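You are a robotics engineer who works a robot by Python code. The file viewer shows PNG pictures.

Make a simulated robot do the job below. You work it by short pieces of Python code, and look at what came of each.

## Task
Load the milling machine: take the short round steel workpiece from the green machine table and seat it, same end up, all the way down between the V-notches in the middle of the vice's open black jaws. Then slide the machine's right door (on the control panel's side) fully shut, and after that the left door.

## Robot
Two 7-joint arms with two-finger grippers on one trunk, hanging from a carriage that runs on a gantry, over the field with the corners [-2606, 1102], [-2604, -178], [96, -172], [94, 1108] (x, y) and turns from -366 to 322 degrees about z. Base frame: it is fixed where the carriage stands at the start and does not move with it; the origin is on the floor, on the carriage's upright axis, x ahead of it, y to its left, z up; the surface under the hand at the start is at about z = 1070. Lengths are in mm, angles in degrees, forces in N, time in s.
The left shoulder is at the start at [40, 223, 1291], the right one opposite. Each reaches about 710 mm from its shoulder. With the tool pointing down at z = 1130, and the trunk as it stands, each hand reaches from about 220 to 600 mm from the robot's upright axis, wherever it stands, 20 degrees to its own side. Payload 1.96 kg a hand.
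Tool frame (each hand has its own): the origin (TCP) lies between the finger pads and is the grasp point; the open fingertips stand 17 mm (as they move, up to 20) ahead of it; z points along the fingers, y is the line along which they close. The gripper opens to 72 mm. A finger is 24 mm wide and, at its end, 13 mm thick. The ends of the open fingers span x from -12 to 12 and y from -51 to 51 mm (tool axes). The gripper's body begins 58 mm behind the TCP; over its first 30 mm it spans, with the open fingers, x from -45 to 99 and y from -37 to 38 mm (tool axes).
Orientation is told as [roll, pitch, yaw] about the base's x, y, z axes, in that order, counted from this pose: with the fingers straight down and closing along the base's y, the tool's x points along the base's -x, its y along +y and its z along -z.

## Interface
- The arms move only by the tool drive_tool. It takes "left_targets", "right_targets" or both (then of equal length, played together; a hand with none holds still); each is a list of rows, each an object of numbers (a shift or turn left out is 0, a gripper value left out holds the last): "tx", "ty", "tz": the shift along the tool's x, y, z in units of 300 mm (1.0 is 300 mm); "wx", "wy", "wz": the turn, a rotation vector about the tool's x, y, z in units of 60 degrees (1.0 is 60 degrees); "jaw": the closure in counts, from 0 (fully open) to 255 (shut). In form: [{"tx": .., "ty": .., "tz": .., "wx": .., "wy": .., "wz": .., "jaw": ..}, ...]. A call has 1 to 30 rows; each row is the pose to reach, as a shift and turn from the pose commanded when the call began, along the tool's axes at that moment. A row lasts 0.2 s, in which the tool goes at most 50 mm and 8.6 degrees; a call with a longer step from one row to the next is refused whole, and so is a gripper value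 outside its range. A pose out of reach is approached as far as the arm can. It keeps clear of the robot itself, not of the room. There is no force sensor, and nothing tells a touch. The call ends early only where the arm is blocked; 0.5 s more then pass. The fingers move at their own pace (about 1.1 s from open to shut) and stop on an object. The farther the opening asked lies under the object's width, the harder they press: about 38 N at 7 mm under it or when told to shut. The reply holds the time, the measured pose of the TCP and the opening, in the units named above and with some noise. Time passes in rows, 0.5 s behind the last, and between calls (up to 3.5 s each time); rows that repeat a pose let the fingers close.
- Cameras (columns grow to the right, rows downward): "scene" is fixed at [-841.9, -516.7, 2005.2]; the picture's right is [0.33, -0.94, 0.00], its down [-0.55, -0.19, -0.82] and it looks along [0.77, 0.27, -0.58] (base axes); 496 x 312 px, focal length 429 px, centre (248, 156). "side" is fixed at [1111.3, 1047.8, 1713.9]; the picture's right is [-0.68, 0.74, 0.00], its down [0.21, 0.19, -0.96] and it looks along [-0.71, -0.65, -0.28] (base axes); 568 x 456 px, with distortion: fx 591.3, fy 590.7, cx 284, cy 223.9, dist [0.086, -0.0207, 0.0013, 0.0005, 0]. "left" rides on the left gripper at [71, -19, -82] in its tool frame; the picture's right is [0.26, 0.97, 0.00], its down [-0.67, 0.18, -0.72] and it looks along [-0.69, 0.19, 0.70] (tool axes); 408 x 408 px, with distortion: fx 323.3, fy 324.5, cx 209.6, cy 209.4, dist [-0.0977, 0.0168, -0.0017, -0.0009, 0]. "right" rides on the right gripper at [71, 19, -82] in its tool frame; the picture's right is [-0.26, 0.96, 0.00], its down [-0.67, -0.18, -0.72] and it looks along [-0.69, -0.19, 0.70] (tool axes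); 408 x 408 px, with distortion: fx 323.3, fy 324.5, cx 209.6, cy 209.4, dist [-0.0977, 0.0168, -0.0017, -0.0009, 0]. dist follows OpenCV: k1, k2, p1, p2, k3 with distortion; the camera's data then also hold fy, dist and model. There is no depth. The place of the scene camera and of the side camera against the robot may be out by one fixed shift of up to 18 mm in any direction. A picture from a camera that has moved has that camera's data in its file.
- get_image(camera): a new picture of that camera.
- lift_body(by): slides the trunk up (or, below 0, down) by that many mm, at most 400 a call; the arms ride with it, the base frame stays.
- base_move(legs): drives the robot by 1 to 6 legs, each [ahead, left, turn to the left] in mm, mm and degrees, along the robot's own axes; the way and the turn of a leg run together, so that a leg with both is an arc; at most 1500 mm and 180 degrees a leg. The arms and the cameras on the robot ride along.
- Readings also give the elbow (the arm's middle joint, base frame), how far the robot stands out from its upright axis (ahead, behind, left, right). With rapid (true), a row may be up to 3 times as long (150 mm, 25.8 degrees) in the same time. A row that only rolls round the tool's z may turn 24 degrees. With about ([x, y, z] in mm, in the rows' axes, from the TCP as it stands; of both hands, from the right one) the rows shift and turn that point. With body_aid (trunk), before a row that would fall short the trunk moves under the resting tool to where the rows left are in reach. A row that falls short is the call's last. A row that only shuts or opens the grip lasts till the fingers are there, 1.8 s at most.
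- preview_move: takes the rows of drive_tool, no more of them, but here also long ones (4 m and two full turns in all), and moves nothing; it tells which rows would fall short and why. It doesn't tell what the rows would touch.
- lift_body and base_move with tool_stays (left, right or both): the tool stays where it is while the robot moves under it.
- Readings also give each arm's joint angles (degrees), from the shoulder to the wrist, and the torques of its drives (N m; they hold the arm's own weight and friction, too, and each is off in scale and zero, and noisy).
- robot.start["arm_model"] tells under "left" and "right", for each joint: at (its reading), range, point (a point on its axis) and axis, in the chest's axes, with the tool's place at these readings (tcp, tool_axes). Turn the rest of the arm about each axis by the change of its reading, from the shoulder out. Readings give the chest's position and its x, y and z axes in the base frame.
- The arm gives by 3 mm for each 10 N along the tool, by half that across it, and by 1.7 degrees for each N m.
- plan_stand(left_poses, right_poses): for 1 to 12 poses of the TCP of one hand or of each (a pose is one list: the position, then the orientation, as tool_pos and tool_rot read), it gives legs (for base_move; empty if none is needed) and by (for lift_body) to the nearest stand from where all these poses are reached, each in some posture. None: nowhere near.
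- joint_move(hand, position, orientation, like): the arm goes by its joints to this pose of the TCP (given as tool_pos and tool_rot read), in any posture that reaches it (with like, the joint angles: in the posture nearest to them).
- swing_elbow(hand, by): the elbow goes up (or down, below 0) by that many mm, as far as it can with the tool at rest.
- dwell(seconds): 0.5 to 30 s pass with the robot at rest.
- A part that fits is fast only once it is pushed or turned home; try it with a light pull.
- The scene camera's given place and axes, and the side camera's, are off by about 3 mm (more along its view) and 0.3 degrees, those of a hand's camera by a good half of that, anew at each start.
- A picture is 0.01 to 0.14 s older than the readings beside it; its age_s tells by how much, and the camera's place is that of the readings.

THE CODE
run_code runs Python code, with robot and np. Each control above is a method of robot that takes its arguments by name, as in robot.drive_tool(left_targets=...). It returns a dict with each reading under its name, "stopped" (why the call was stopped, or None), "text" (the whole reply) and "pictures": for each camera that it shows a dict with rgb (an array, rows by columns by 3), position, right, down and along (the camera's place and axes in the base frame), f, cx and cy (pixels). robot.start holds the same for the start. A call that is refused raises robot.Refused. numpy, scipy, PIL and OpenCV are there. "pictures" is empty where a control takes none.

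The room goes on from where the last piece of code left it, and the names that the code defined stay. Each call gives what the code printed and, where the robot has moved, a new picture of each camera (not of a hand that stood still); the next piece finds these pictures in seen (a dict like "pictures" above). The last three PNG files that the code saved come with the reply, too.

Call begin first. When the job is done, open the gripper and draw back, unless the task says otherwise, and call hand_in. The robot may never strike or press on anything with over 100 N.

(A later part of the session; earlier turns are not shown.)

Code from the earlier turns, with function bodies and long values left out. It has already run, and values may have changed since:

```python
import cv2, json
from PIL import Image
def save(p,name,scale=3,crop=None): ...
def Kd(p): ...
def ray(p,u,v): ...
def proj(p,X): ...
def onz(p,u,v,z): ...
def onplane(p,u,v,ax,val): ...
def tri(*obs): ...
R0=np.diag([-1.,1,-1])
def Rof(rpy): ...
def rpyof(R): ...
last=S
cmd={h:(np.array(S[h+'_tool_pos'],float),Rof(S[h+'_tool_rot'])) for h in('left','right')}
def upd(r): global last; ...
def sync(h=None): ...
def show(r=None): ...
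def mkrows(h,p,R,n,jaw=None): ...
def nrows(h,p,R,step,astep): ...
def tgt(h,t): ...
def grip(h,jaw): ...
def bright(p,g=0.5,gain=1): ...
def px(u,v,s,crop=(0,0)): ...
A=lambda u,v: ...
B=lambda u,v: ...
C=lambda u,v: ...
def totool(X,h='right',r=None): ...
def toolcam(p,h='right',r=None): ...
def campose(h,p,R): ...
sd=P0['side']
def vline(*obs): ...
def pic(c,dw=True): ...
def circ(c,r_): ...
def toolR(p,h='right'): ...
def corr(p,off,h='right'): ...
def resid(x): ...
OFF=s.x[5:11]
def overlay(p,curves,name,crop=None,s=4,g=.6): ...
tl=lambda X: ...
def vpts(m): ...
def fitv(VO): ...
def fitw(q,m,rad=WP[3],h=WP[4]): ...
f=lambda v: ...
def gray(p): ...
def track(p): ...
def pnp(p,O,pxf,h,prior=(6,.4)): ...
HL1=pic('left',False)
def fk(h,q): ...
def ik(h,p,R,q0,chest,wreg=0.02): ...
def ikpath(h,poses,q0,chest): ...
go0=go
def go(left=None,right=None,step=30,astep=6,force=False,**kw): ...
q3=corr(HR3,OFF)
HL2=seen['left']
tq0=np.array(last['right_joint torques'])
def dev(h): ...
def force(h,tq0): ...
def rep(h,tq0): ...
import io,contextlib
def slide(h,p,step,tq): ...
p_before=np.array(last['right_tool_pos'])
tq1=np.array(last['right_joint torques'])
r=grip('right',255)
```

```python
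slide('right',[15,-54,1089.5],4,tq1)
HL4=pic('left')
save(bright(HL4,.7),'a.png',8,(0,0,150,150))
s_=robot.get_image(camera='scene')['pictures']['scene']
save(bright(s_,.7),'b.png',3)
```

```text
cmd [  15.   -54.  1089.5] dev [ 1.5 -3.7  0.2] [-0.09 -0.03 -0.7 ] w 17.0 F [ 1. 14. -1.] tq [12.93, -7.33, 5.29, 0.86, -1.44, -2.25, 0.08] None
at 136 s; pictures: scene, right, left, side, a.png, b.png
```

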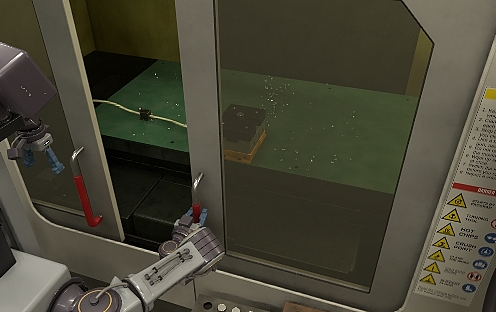

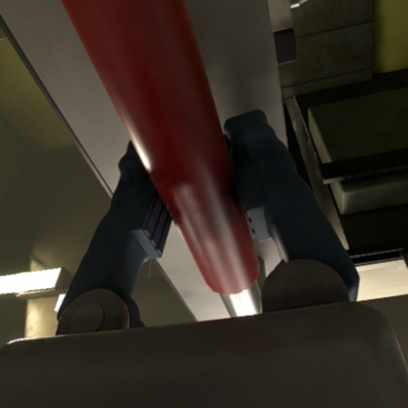

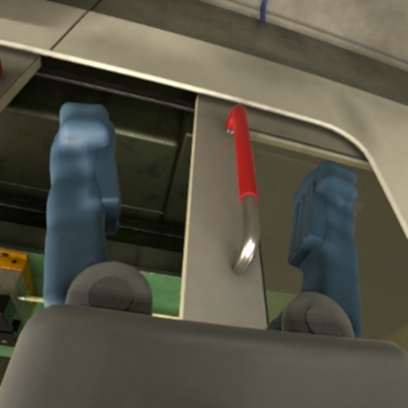

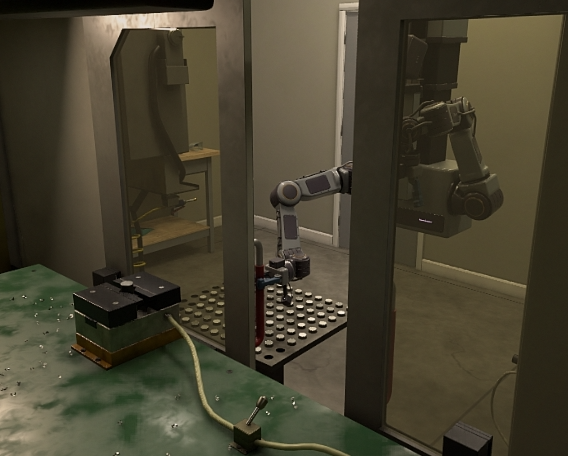

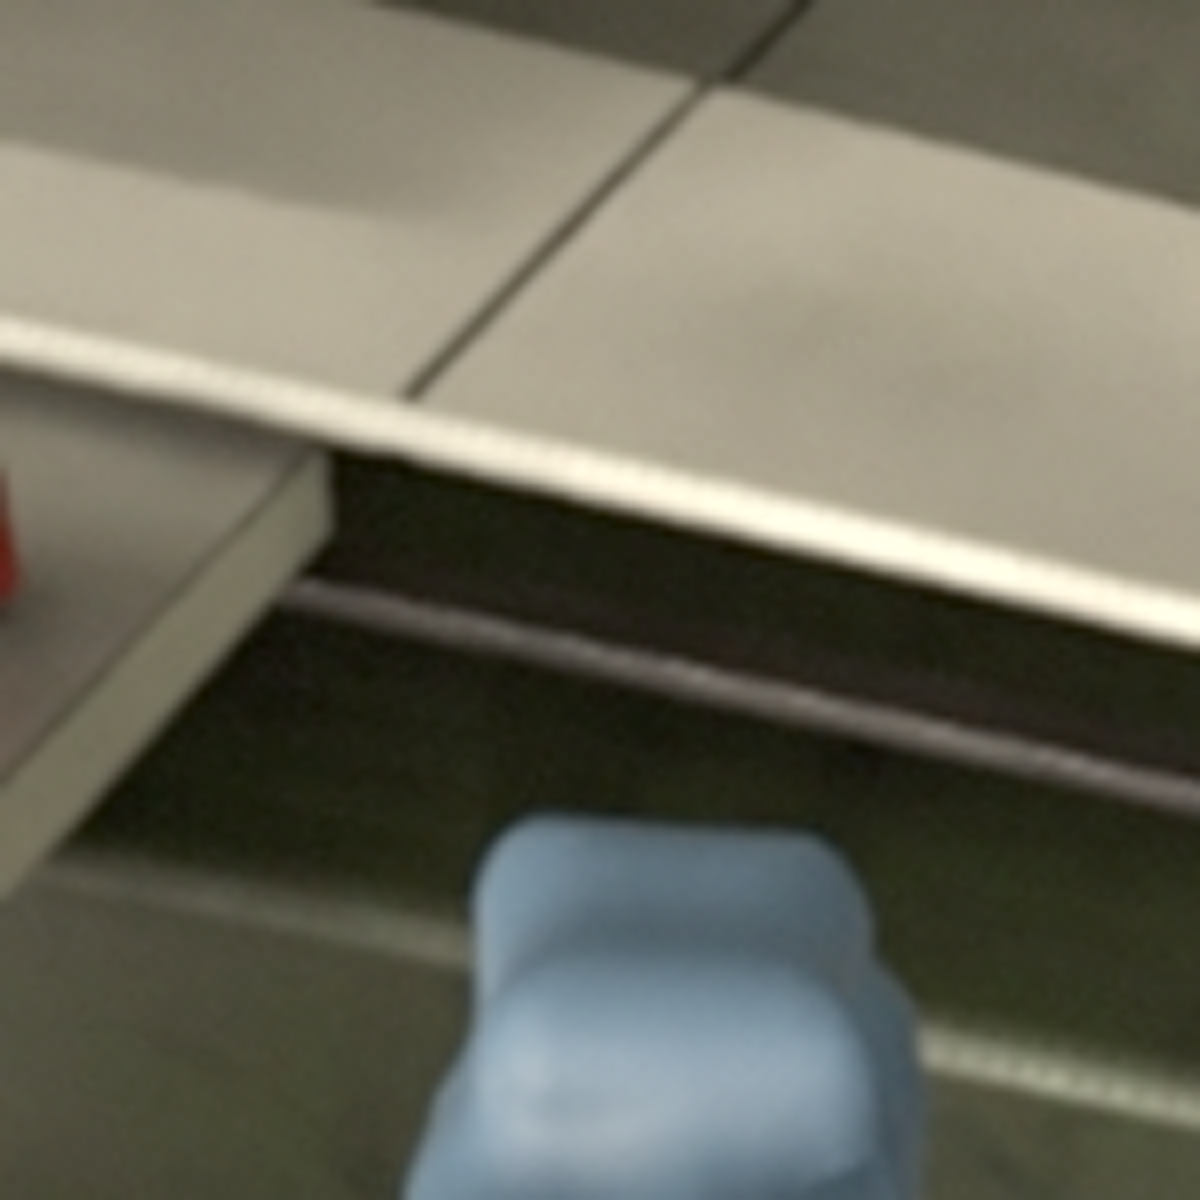

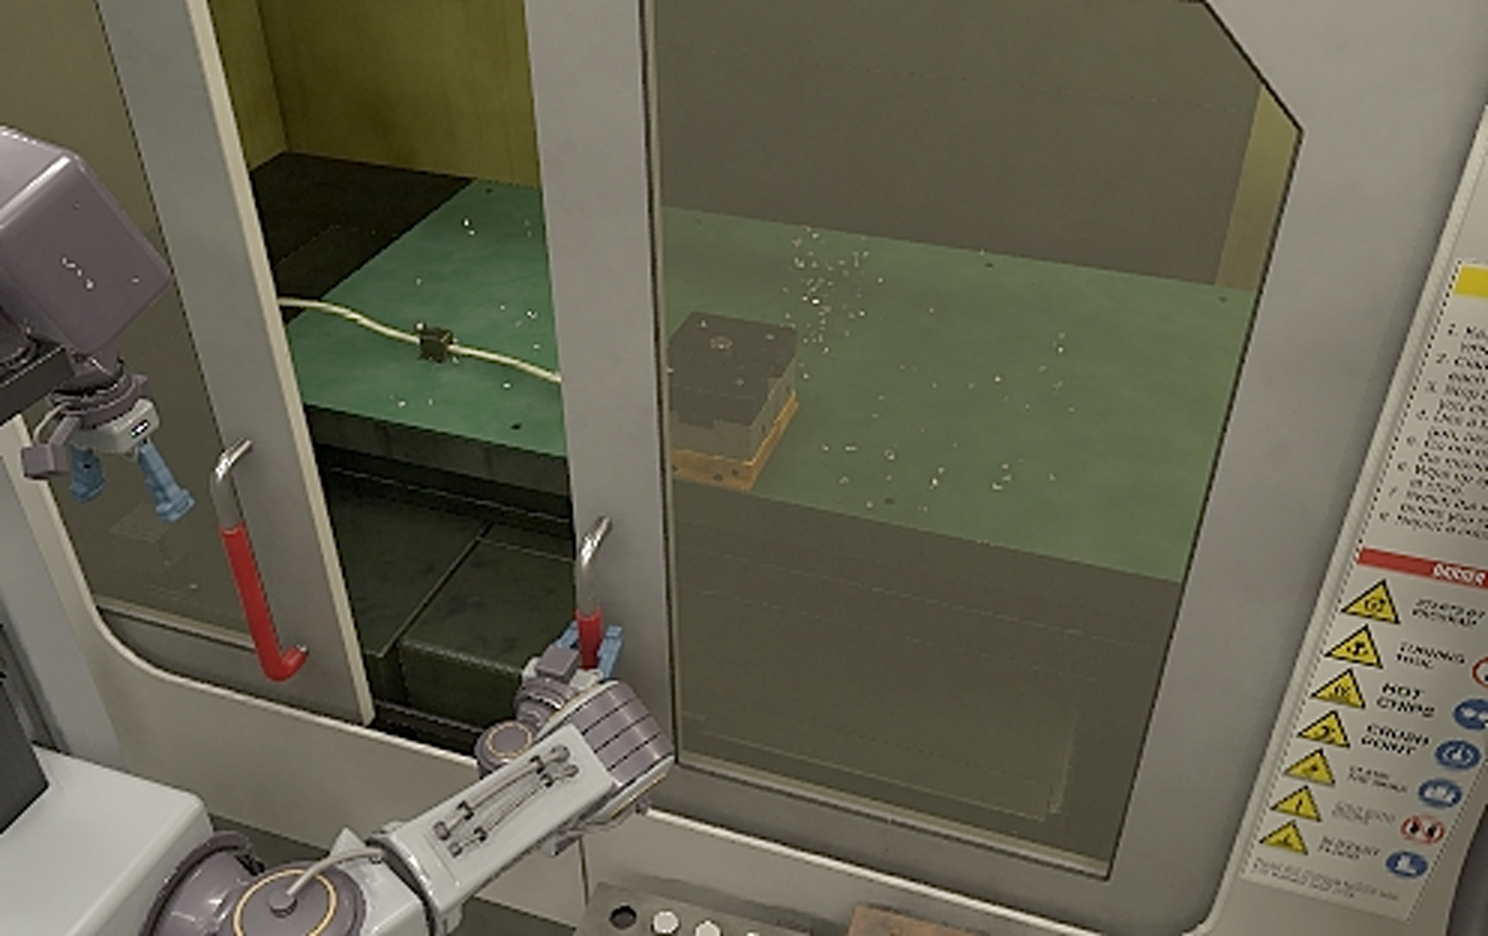

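```python
print('seam tri',tri((HL1,*px(472,240,3)),(HL2,*px(571,251,3)),(HL4,*px(408,400,8))))
print('seam line',vline((HL1,*px(472,240,3)),(HL1,*px(506,108,3)),(HL2,*px(571,251,3)),(HL2,*px(584,118,3)),(HL4,*px(408,400,8)),(HL4,*px(708,88,8))))
for x in(44,48,52): print('seam at x',x,onplane(HL4,*px(408,400,8),0,x))
for x in(60,63,66,70): print('edge at x',x,onplane(HL4,*px(318,450,8),0,x),onplane(HL4,*px(2,785,8),0,x))
print('L red top',tri((HL1,*px(1142,693,3)),(HL4,247,197.5)))
print('L door edge',vline((HL1,*px(870,372,3)),(HL2,*px(957,380,3)),(HL2,*px(1195,1030,3)),(HL4,197,96),(HL4,183,315)))
```

```text
seam tri (array([ 50.23,   2.51, 785.26]), array([2.17, 1.66, 0.56]))
seam line [52.27  1.41]
seam at x 44 [ 44.     6.75 797.8 ]
seam at x 48 [ 48.     3.59 789.52]
seam at x 52 [ 52.     0.44 781.25]
edge at x 60 [ 60.   -14.66 801.45] [ 60.   -15.39 966.69]
edge at x 63 [ 63.   -17.11 795.59] [ 63.   -17.85 962.38]
edge at x 66 [ 66.   -19.56 789.73] [ 66.   -20.3  958.07]
edge at x 70 [ 70.   -22.82 781.91] [ 70.   -23.58 952.32]
L red top (array([   9.78,  367.27, 1135.83]), array([0.73, 0.73]))
L door edge [ 66.76 304.78]
at 136 s; pictures: none, as the robot has not moved
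```

```python
def edge_side():
    p=robot.get_image(camera='side')['pictures']['side'];g=p['rgb'][60:140,240:268].astype(float).mean((0,2));d=np.abs(np.diff(g));i=d.argmax()
    w=d[max(i-2,0):i+3];return 240.5+(w*np.arange(max(i-2,0),max(i-2,0)+len(w))).sum()/w.sum(),p
print(edge_side()[0])
for y in(-42,-37,-33):
    d=slide('right',[15.5,y,1089.5],3,tq1);print('  pos',last['right_tool_pos'],'edge px',edge_side()[0])
    if force('right',tq1)[1]>50: break
slide('right',[15.5,-55,1089.5],4,tq1);e,p=edge_side();print(last['right_tool_pos'],e)
save(bright(p,.6),'a.png',2.5)
```

```text
251.81429497568882
cmd [  15.5  -42.  1089.5] dev [  1.1 -15.6   0.2] [-0.1  -0.03 -0.9 ] w 17.0 F [ 6. 34.  1.] tq [14.16, -17.83, 9.98, 3.89, -1.5, -5.79, -0.07] None
  pos [16.6, -57.6, 1089.7] edge px 251.8120111909455
cmd [  15.5  -37.  1089.5] dev [  1.2 -20.7   0.2] [-0.09 -0.05 -1.  ] w 17.0 F [ 6. 19. -5.] tq [11.79, -9.76, 5.91, 1.98, -0.71, -3.16, 0.19] stopped in row 2 (right hand): the arm was blocked; the commanded pose is now the measured one
  pos [16.7, -57.7, 1089.7] edge px 251.81482682578803
cmd [  15.5  -33.  1089.5] dev [  1.2 -24.7   0.2] [-0.08  0.06 -1.1 ] w 16.3 F [ 5. 23. -2.] tq [13.27, -11.91, 7.02, 2.37, -1.22, -3.98, 0.1] None
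  pos [16.7, -57.7, 1089.7] edge px 251.81245181187356
cmd [  15.5  -55.  1089.5] dev [ 1.3 -3.8 -1.1] [ 0.19  0.06 -0.9 ] w 16.3 F [ -2. -16.  -2.] tq [10.76, 7.23, -0.46, -5.02, -1.49, 2.99, 0.24] None
[16.8, -58.8, 1088.4] 251.78437604550015
at 141 s; pictures: scene, right, left, side, a.png
```

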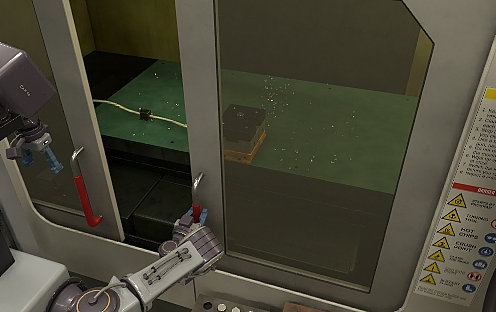

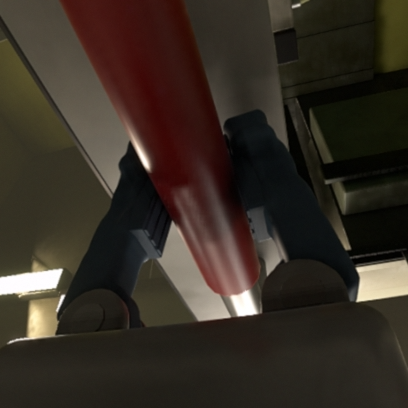

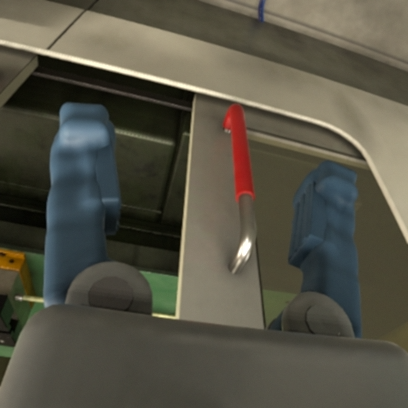

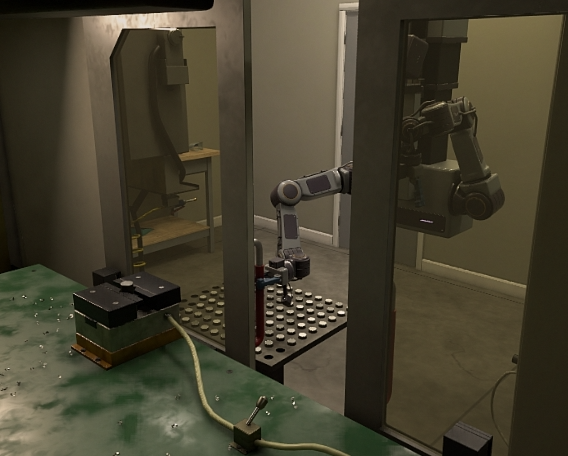

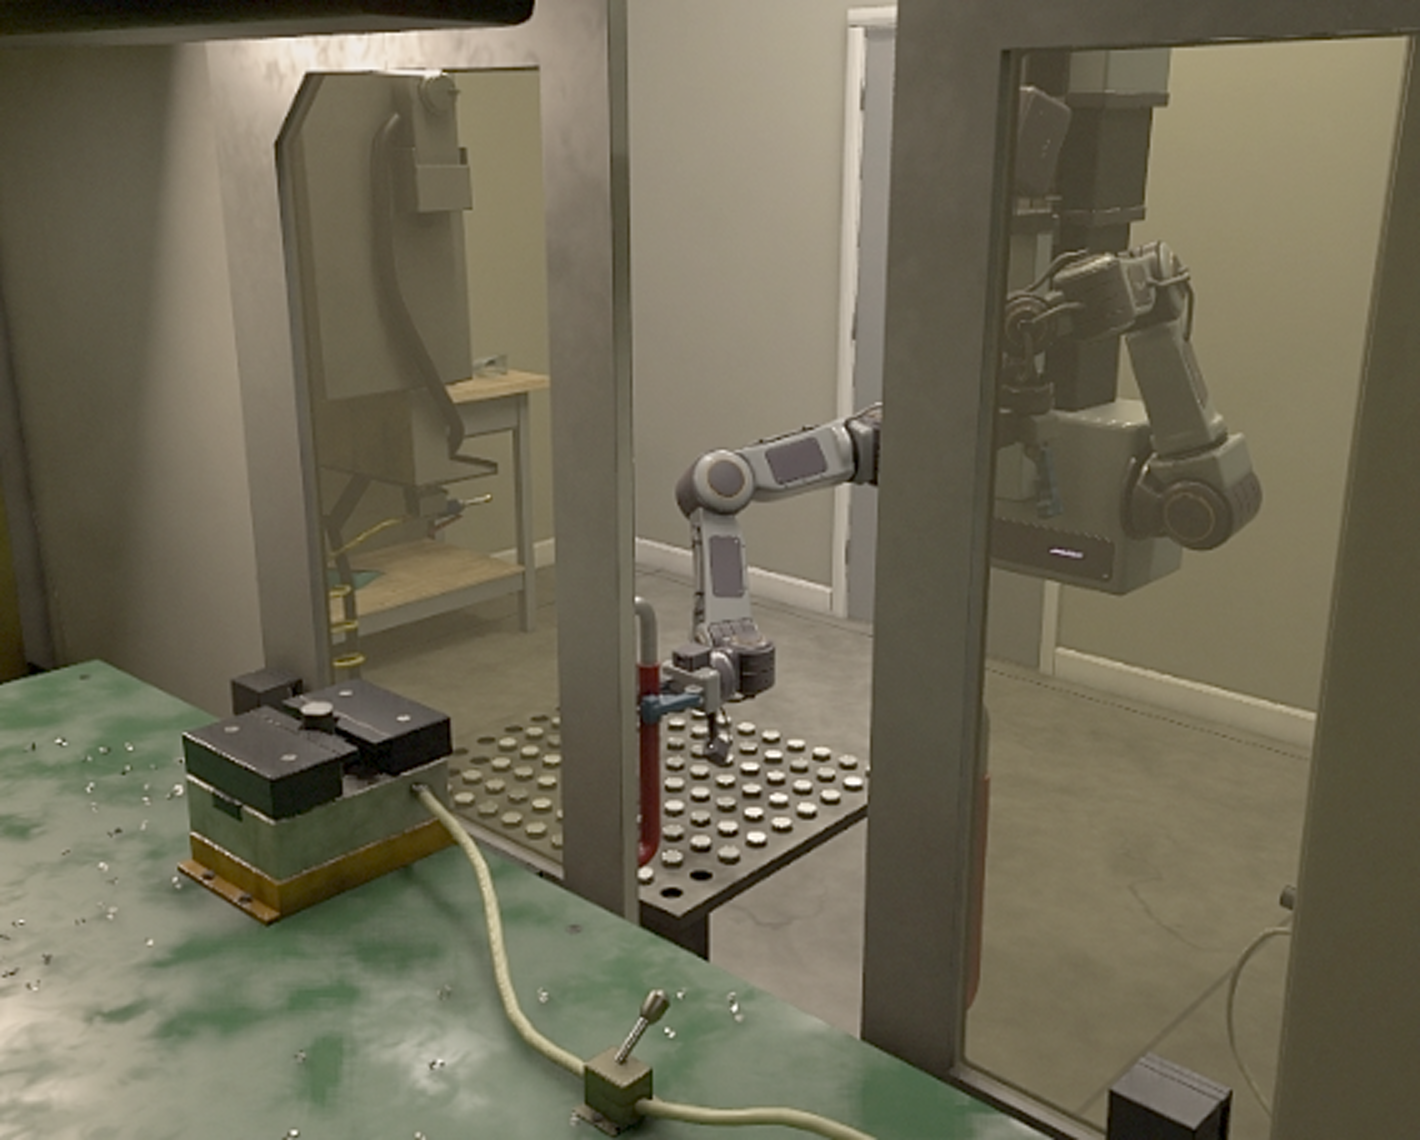

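```python
cmd['right']=(np.array([16.7,-75.7,1089.7]),Rof([0,0,-1.0])@R0.T@Rof([0,-90,0]))
slide('right',([16.7,-48,1089.7],[0,-90,0]),4,tq1);print(last['right_tool_pos'],edge_side()[0])
slide('right',[16.7,-56,1089.7],4,tq1);print(last['right_tool_pos'],edge_side()[0])
r=grip('right',80)
upd(robot.dwell(seconds=.5));rep('right',tq1);print(edge_side()[0])
```

```text
cmd [  16.7  -48.  1089.7] dev [-0.1 -9.7  0.1] [ 0.04 -0.09 -1.  ] w 16.1 F [ 6. 35. -5.] tq [12.24, -18.28, 8.23, 4.7, -0.99, -6.1, -0.16] None
[16.6, -57.7, 1089.8] 251.81461617989146
cmd [  16.7  -56.  1089.7] dev [-0.1 -1.8  0.1] [ 0.03 -0.2  -0.8 ] w 16.1 F [ 5. 23. -5.] tq [11.99, -11.09, 5.97, 2.51, -0.86, -3.93, 0.0] None
[16.6, -57.8, 1089.8] 251.80957125409785
right width 49.2 None
cmd [  16.7  -56.  1089.7] dev [ 1.2  6.1 -2. ] [ 0.05 -0.09  0.1 ] w 49.2 F [ 3.  2. -1.] tq [12.54, -1.39, 3.33, -1.99, -1.39, -0.11, 0.05] None
251.81884726984964
at 146 s; pictures: scene, right, side
```

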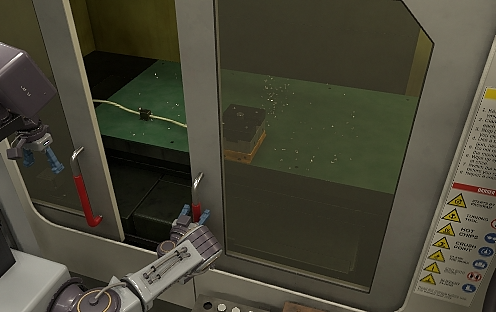

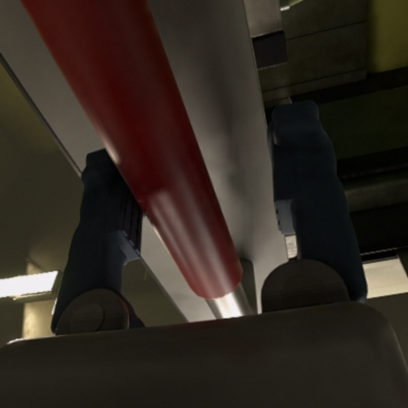

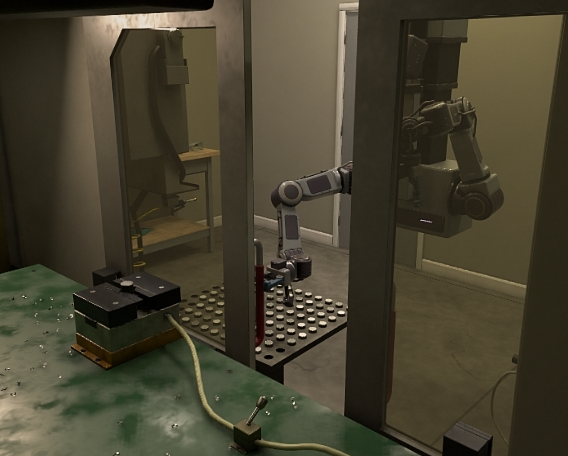

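```python
sync()
r=go(right=([17,-55,1089],[0,-90,0]),quiet=True)
r=go(right=([-90,-55,1089],[0,-90,0]),step=15,quiet=True)
print('right door edge px',edge_side()[0])
r=upd(robot.base_move(legs=[[0,370,0]]));show();sync()
r=go(right=([-70,367,1090],[0,-90,0]))
HR5=pic('right');save(bright(HR5,.7),'a.png',3)
```

```text
right door edge px 251.81349922640536
t 150.7 stopped None
  left [-188.4, 642.7, 1346.8] [0.1, -1.6, 0.3] w 72.0 elb [-429.0, 642.0, 1535.5] 
     q [169.6, -17.6, -18.4, 90.4, -72.4, -68.6, 55.7] tq [11.79, 2.83, -1.94, -4.39, -0.01, 0.05, -0.03]
  right [-91.3, 324.1, 1090.0] [101.8, -89.9, -101.8] w 49.2 elb [-252.3, 347.4, 1330.1] 
     q [104.5, -19.7, -16.1, 116.1, -67.4, 105.6, -45.2] tq [10.91, -0.23, -2.85, -0.83, -0.49, 0.68, 0.07]
  base [-541.0, 489.7, 0.3] chest [-539.3, 489.6, 1292.9] out [467.0, 94.0, 288.0, 287.0]
t 152.5 stopped None
  left [-188.0, 641.9, 1347.5] [0.1, -1.6, 0.3] w 72.0 elb [-429.0, 642.2, 1535.6] 
     q [169.5, -17.8, -18.5, 90.6, -72.3, -68.5, 55.5] tq [11.91, 2.89, -2.44, -4.37, 0.0, -0.03, -0.03]
  right [-69.4, 365.8, 1090.9] [111.6, -89.9, -111.4] w 49.2 elb [-242.5, 304.2, 1332.5] 
     q [104.3, -7.7, 2.3, 108.9, -59.7, 99.6, -59.6] tq [11.15, -0.35, -0.02, -1.76, -0.64, 0.37, 0.02]
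  base [-541.0, 489.7, 0.3] chest [-539.3, 488.9, 1294.8] out [490.0, 94.0, 287.0, 280.0]
at 153 s; pictures: scene, right, left, side, a.png
```

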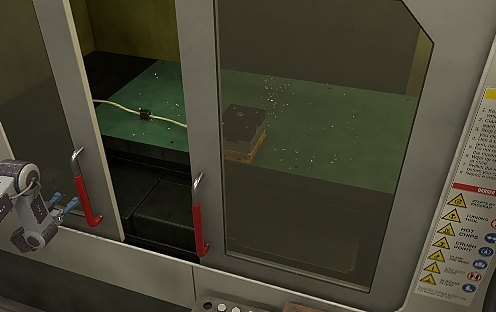

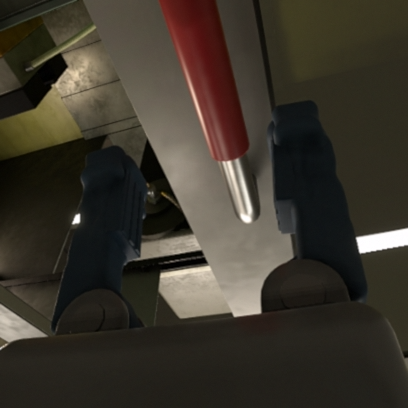

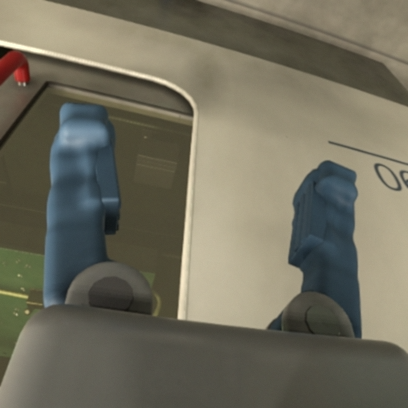

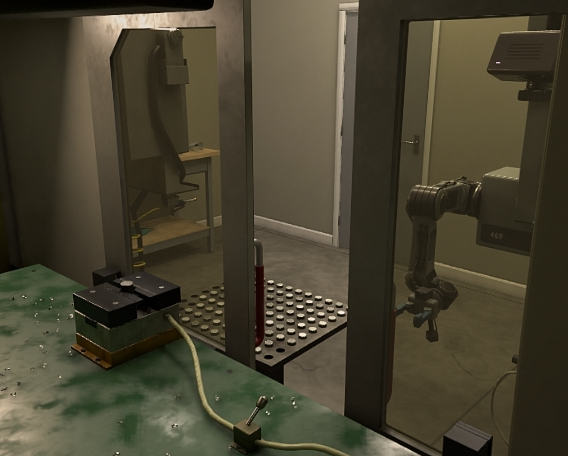

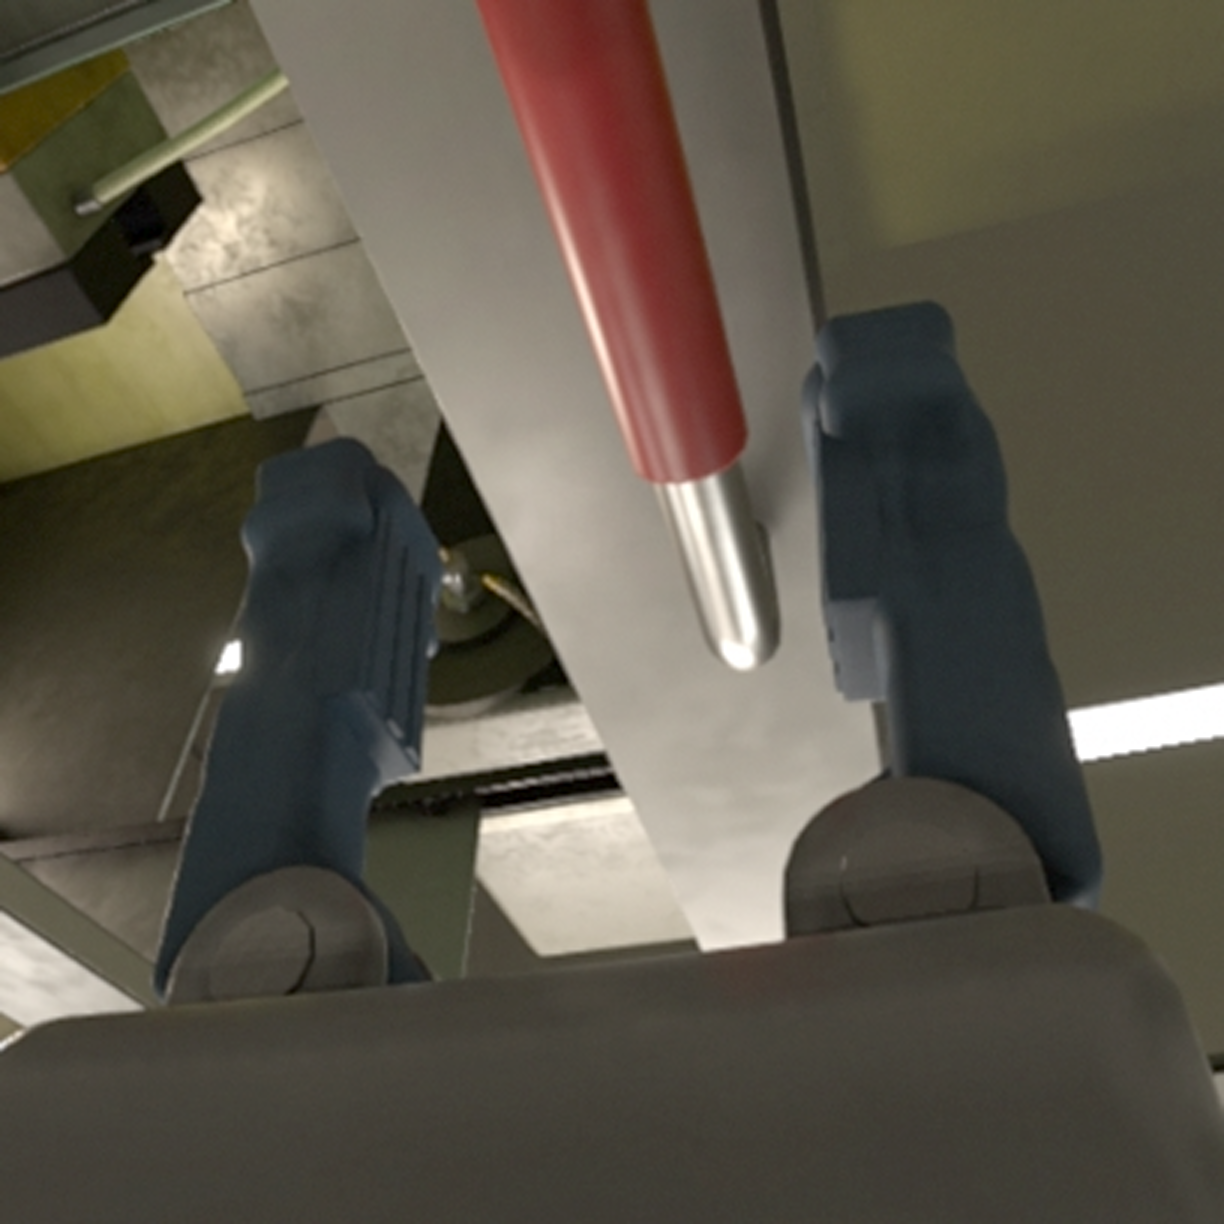

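```python
q5=corr(HR5,OFF)
HLp=onplane(q5,*px(692,447,3),0,11.5);print(HLp, onplane(q3,*px(665,452,3),0,11.5))
yh=HLp[1]-0.5
r=grip('right',50)
r=go(right=([-25,yh,1090],[0,-90,0]),step=15,quiet=True)
r=go(right=([14,yh,1090],[0,-90,0]),step=10,quiet=True)
pa=pic('right');show();tq2=np.array(last['right_joint torques'])
r=grip('right',255);rep('right',tq2)
go0(right=([14,20,1090],[0,-90,0]),preview=True)
save(bright(pa,.6),'a.png',2)
```

```text
[  11.5   369.1  1134.82] [  11.5  -653.52 1132.77]
right width 58.2 None
t 156.8 stopped None
  left [-188.0, 641.9, 1347.5] [0.1, -1.6, 0.3] w 72.0 elb [-429.0, 642.2, 1535.6] 
     q [169.5, -17.8, -18.5, 90.6, -72.3, -68.5, 55.5] tq [12.03, 2.88, -2.35, -4.32, 0.03, -0.01, -0.05]
  right [13.9, 367.4, 1091.6] [105.7, -89.9, -105.5] w 58.1 elb [-241.7, 218.0, 1284.8] 
     q [93.8, 13.9, 28.1, 89.3, -44.5, 75.3, -72.9] tq [12.99, -1.28, 3.16, -2.41, -1.25, 0.21, 0.07]
  base [-541.0, 489.7, 0.3] chest [-539.3, 488.9, 1294.8] out [573.0, 94.0, 287.0, 340.0]
right width 18.1 None
cmd [  14.   368.6 1090. ] dev [-0.2  1.   1.1] [ 0.1  -0.03  0.1 ] w 18.1 F [-1. -2.  0.] tq [13.0, -0.36, 2.31, -2.62, -1.23, 0.6, 0.07] None
every row is in reach
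at 158 s; pictures: scene, right, side, a.png
```

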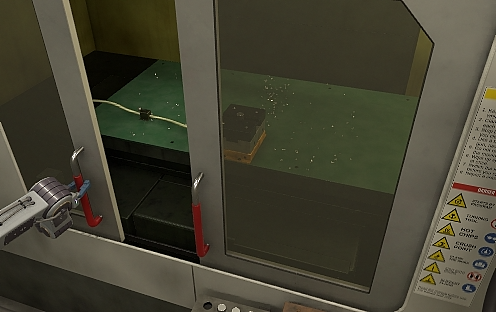

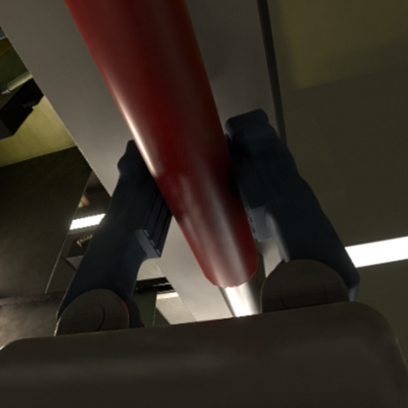

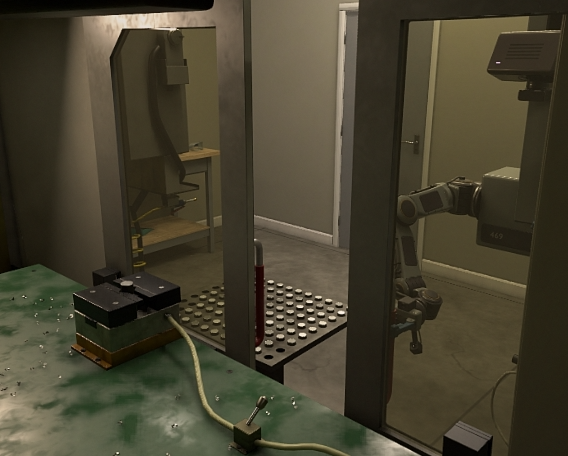

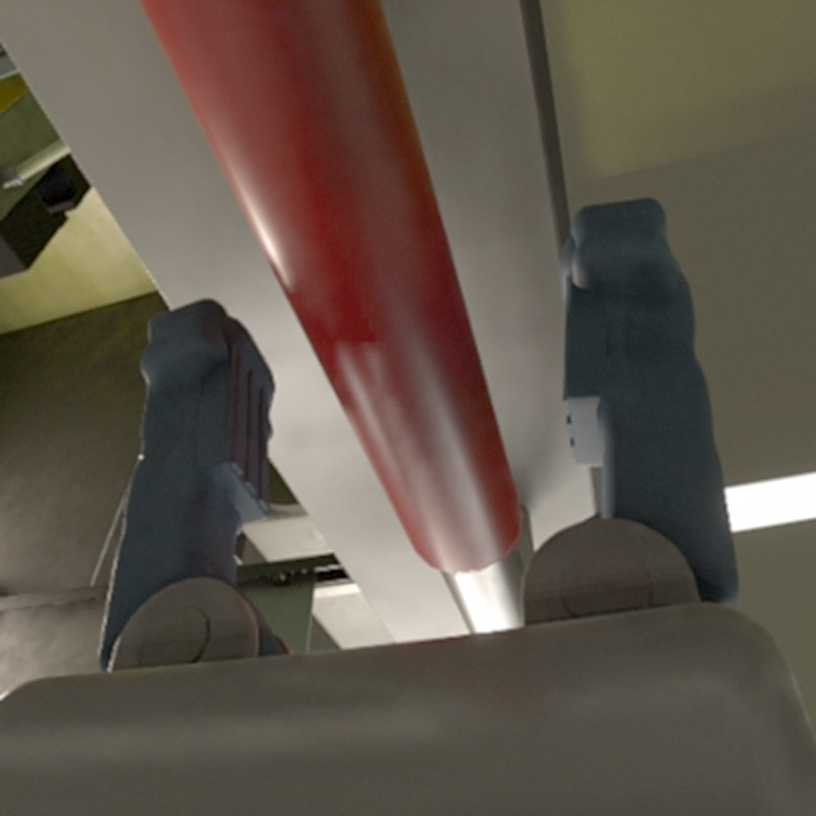

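```python
for y,st in((350,5),(270,12),(190,12),(120,10),(85,7)):
    d=slide('right',[14.5,y,1090],st,tq2)
    if np.linalg.norm(d)>14 or last['stopped']: break
show()
```

```text
cmd [  14.5  350.  1090. ] dev [-0.6  4.3  1.4] [ 0.2  -0.03  0.4 ] w 18.1 F [ -2. -12.  -1.] tq [12.53, 4.41, -0.08, -3.52, -0.79, 2.13, 0.08] None
cmd [  14.5  270.  1090. ] dev [-0.8  5.9  0.5] [ 0.29 -0.08  0.7 ] w 18.1 F [  1. -13.  -4.] tq [11.07, 3.79, -1.02, -3.27, -0.07, 2.17, 0.16] None
cmd [  14.5  190.  1090. ] dev [-0.2  2.5  0.1] [ 0.35 -0.19  0.7 ] w 18.1 F [  1. -12.  -6.] tq [9.03, 2.8, -2.04, -3.46, 0.28, 1.8, 0.05] None
cmd [  14.5  120.  1090. ] dev [-0.3  2.9  1.2] [ 0.32 -0.24  0.8 ] w 18.1 F [ -3. -13.  -2.] tq [9.76, 3.43, -1.71, -4.29, 0.01, 2.05, 0.03] None
cmd [  14.5   85.  1090. ] dev [0.5 4.7 1. ] [ 0.33 -0.23  0.8 ] w 18.1 F [ -3. -14.  -3.] tq [10.12, 3.87, -2.2, -4.19, 0.54, 1.96, 0.13] None
t 166.8 stopped None
  left [-187.4, 644.3, 1347.4] [0.2, -1.6, 0.2] w 72.0 elb [-429.5, 642.2, 1537.2] 
     q [169.6, -17.6, -18.3, 90.5, -72.1, -68.6, 55.5] tq [11.71, 2.99, -2.33, -4.31, 0.05, 0.0, -0.05]
  right [15.0, 89.7, 1091.0] [125.6, -89.6, -124.8] w 18.1 elb [-294.2, 104.1, 1297.2] 
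     q [98.1, 38.8, -2.7, 73.7, -63.2, 45.0, -57.1] tq [10.12, 3.87, -2.2, -4.19, 0.54, 1.96, 0.13]
  base [-540.9, 489.7, 0.3] chest [-539.8, 490.9, 1295.0] out [573.0, 94.0, 288.0, 505.0]
at 167 s; pictures: scene, right, side
```

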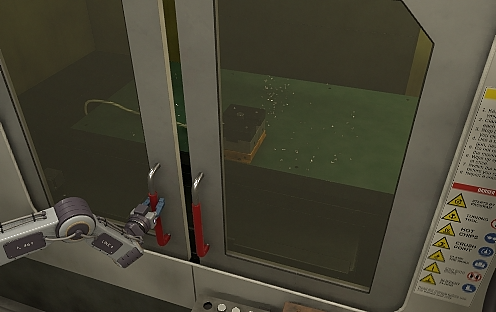

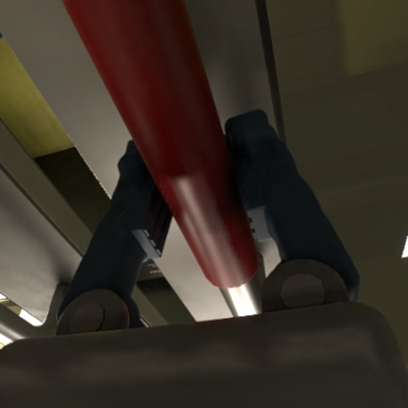

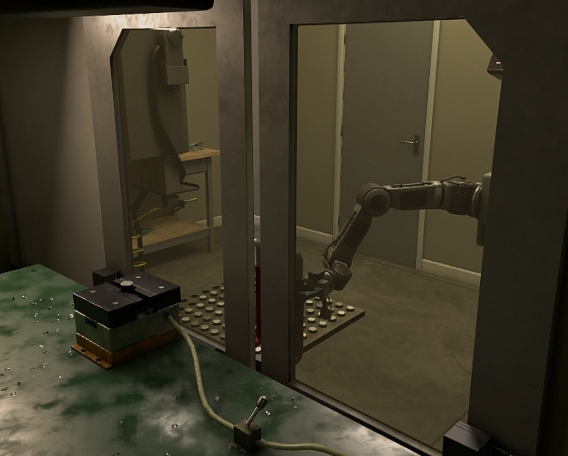

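```python
def redx():
    p=robot.get_image(camera='scene')['pictures']['scene'];a=p['rgb'][210:245,190:215].astype(float)
    w=np.clip(a[...,0]-1.3*a[...,1]-10,0,None);return 190+(w.sum(0)*np.arange(25)).sum()/w.sum()
print(redx())
for y in(73,63,56,50,45,41,37,33,29,25):
    d=slide('right',[14.5,y,1090],4,tq2);print('   pos',last['right_tool_pos'],'right handle px %.2f'%redx())
    if d[1]>9 or force('right',tq2)[1]<-22 or last['stopped']: break
```

```text
197.70783060271228
cmd [  14.5   73.  1090. ] dev [-0.1  5.   0.6] [ 0.25 -0.16  0.6 ] w 18.1 F [  1. -16.  -3.] tq [9.95, 3.7, -2.03, -5.02, 0.81, 2.14, 0.13] None
   pos [14.4, 78.0, 1090.6] right handle px 197.71
cmd [  14.5   63.  1090. ] dev [ 0.5  5.1 -0.4] [ 0.25 -0.16  0.6 ] w 17.7 F [ -2. -16.  -4.] tq [9.46, 4.47, -2.81, -4.53, 0.98, 2.03, 0.15] None
   pos [15.0, 68.1, 1089.6] right handle px 197.66
cmd [  14.5   56.  1090. ] dev [-0.1  4.4  1.2] [ 0.25 -0.16  0.6 ] w 17.7 F [ -3. -14.  -3.] tq [9.37, 3.82, -2.41, -4.86, 0.68, 1.84, 0.06] None
   pos [14.4, 60.4, 1091.2] right handle px 197.79
cmd [  14.5   50.  1090. ] dev [ 0.6 -0.8 -0.2] [ 0.16 -0.12  0.5 ] w 17.7 F [-3. -2. -1.] tq [10.93, -1.65, 0.46, -2.71, -0.85, 0.41, -0.05] None
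   pos [15.1, 49.2, 1089.8] right handle px 197.78
cmd [  14.5   45.  1090. ] dev [1.  1.5 1.1] [ 0.26 -0.16  0.2 ] w 17.7 F [-4. -6. -0.] tq [11.44, 0.26, -0.6, -3.77, -0.56, 1.0, 0.09] None
   pos [15.5, 46.5, 1091.1] right handle px 197.77
cmd [  14.5   41.  1090. ] dev [1.1 5.  1. ] [ 0.15 -0.13  0.3 ] w 17.7 F [ -2. -16.  -4.] tq [9.66, 4.69, -2.46, -4.22, 1.26, 1.81, 0.18] None
   pos [15.6, 46.0, 1091.0] right handle px 197.77
cmd [  14.5   37.  1090. ] dev [1.  9.7 2.5] [ 0.3  -0.27  0.3 ] w 17.7 F [ -0. -24.  -6.] tq [8.17, 8.56, -4.3, -5.59, 2.64, 2.71, 0.22] None
   pos [15.5, 46.7, 1092.5] right handle px 197.78
at 173 s; pictures: scene, right, side
```

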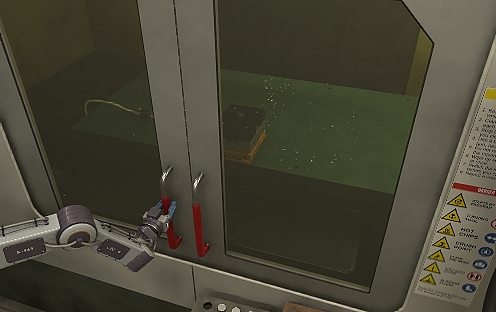

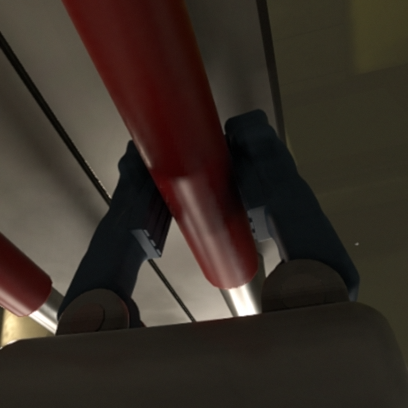

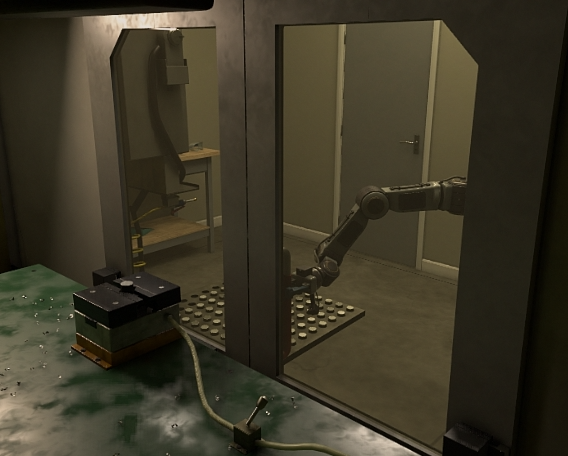

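```python
slide('right',[14.5,44,1090],4,tq2)
r=grip('right',70)
r=go(right=[14.5,46,1090],quiet=True)
r=go(right=[-90,46,1090],step=15,quiet=True)
r=grip('right',0)
r=go(right=([-110,-5,1090],[0,-90,0]),quiet=True)
E1=pic('right');show();print('right handle px %.2f'%redx())
save(bright(E1,.7),'a.png',3)
s_=robot.get_image(camera='side')['pictures']['side'];save(bright(s_,.55),'b.png',2.5)
```

```text
cmd [  14.5   44.  1090. ] dev [1.1 2.7 2.5] [ 0.27 -0.12  0.4 ] w 17.7 F [  0. -12.  -4.] tq [9.85, 1.81, -1.44, -4.0, 0.75, 1.46, 0.1] None
right width 51.9 None
right width 71.9 None
t 179.6 stopped None
  left [-189.0, 643.2, 1347.2] [0.1, -1.6, 0.3] w 72.0 elb [-425.0, 644.0, 1534.9] 
     q [169.6, -17.3, -18.1, 90.1, -72.5, -69.0, 56.1] tq [11.73, 2.74, -2.32, -4.17, -0.01, 0.0, -0.01]
  right [-109.3, -5.8, 1088.8] [88.6, -89.9, -88.6] w 71.9 elb [-417.2, 16.8, 1284.2] 
     q [103.2, 73.2, 2.2, 85.0, -72.6, 15.3, -80.9] tq [6.47, -4.47, 2.45, -2.06, -1.98, 0.09, 0.02]
  base [-541.0, 489.7, 0.3] chest [-540.8, 488.9, 1292.5] out [446.0, 94.0, 286.0, 562.0]
right handle px 197.80
at 180 s; pictures: scene, right, side, a.png, b.png
```

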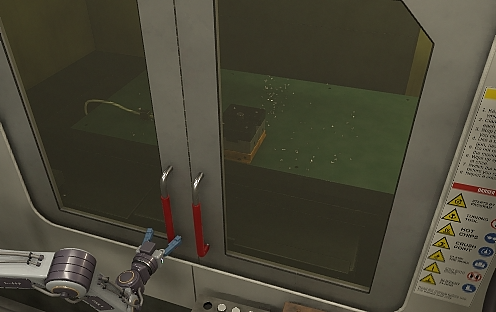

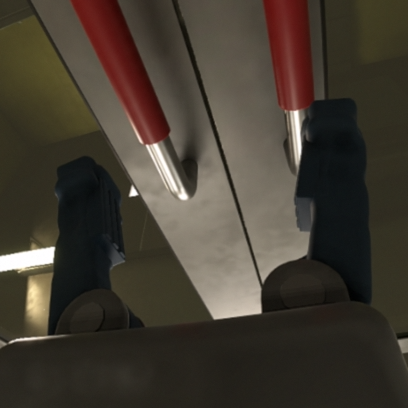

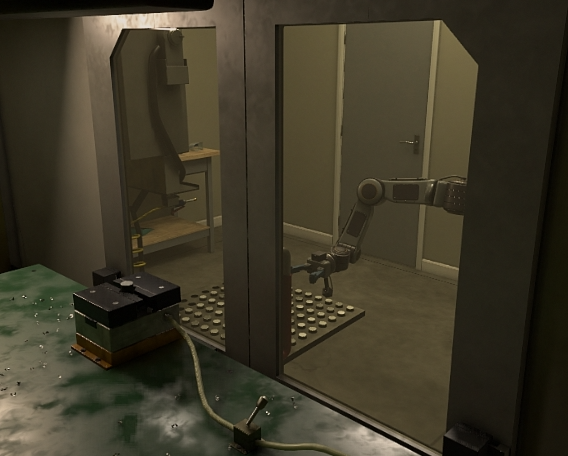

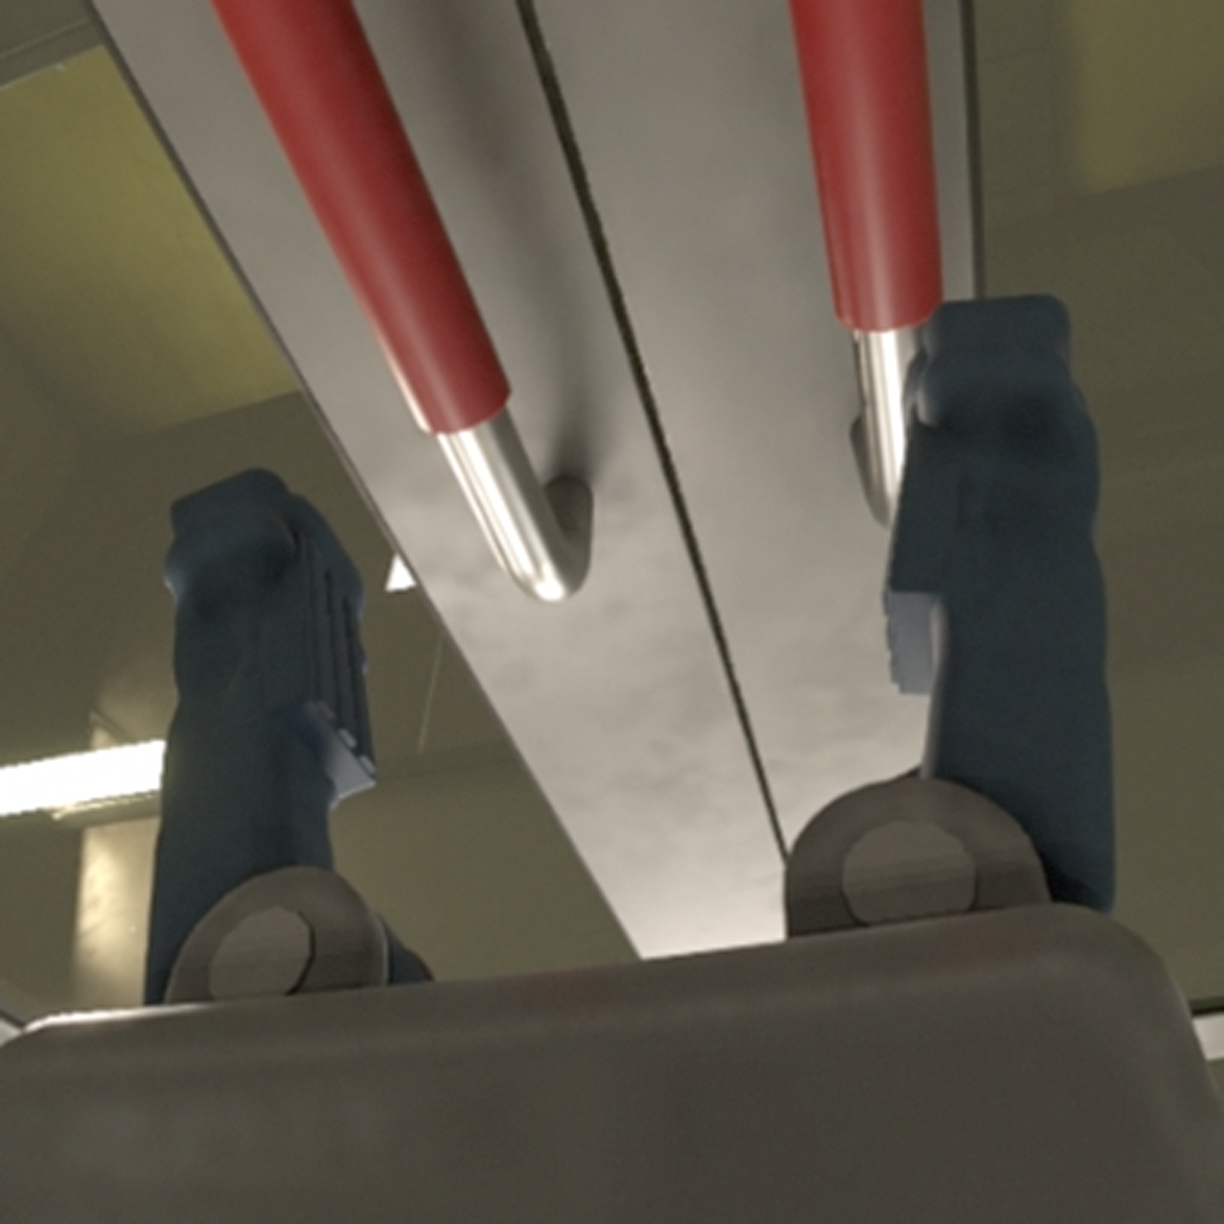

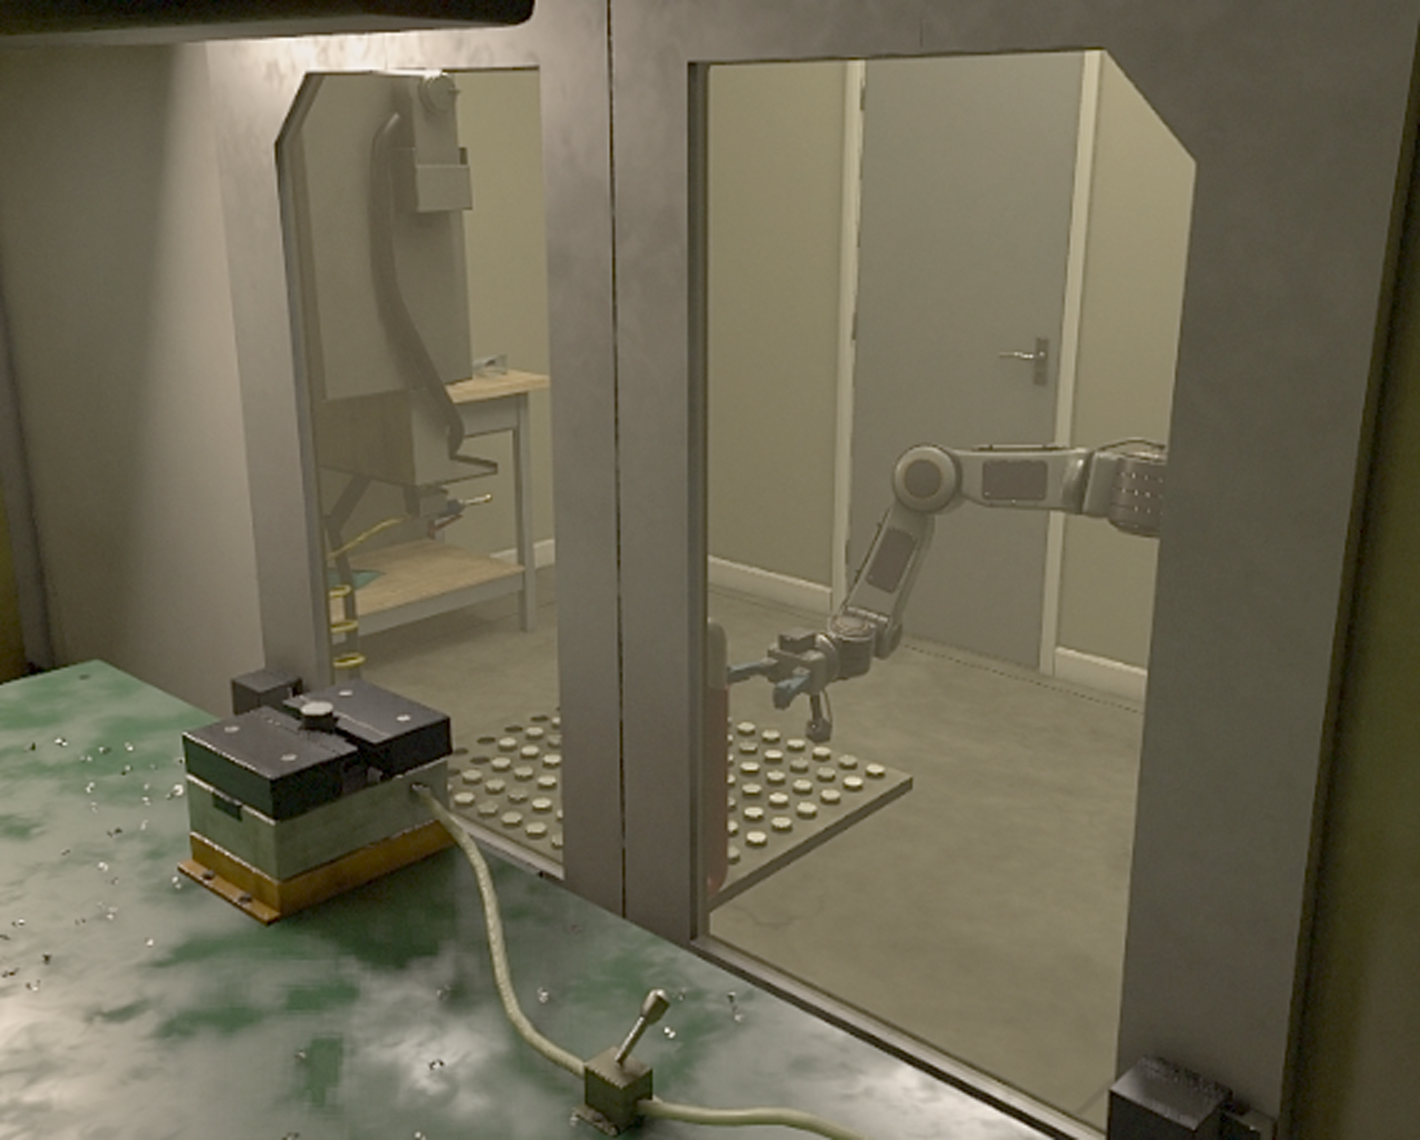

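```python
qe=corr(E1,OFF)
print('seam width',onplane(qe,*px(535,0,3),0,66)[1]-onplane(qe,*px(519,0,3),0,66)[1])
r=upd(robot.base_move(legs=[[-120,0,0]]));upd(robot.dwell(seconds=3));sync();show()
print('right handle px %.2f'%redx())
s2=robot.get_image(camera='side')['pictures']['side']
Image.fromarray(np.hstack([cv2.resize(bright(p,.55)[250:450,50:300],None,fx=3,fy=3,interpolation=cv2.INTER_CUBIC) for p in (sd,s2)])).save('a.png')
```

```text
seam width 3.6253039245677456
t 184.1 stopped None
  left [-312.4, 642.0, 1346.6] [0.1, -1.6, 0.3] w 72.0 elb [-552.4, 640.0, 1537.2] 
     q [169.6, -17.3, -18.2, 90.1, -72.5, -69.0, 56.1] tq [11.7, 2.74, -2.29, -4.14, -0.02, 0.01, -0.01]
  right [-233.2, -5.7, 1088.7] [89.9, -89.7, -90.2] w 71.9 elb [-540.6, 17.9, 1281.2] 
     q [103.2, 73.2, 2.2, 85.0, -72.6, 15.4, -80.9] tq [6.62, -3.97, 2.45, -2.07, -2.01, 0.05, 0.02]
  base [-660.7, 488.2, 0.4] chest [-662.9, 488.4, 1293.2] out [446.0, 94.0, 286.0, 562.0]
right handle px 197.76
at 184 s; pictures: scene, right, left, side, a.png
```

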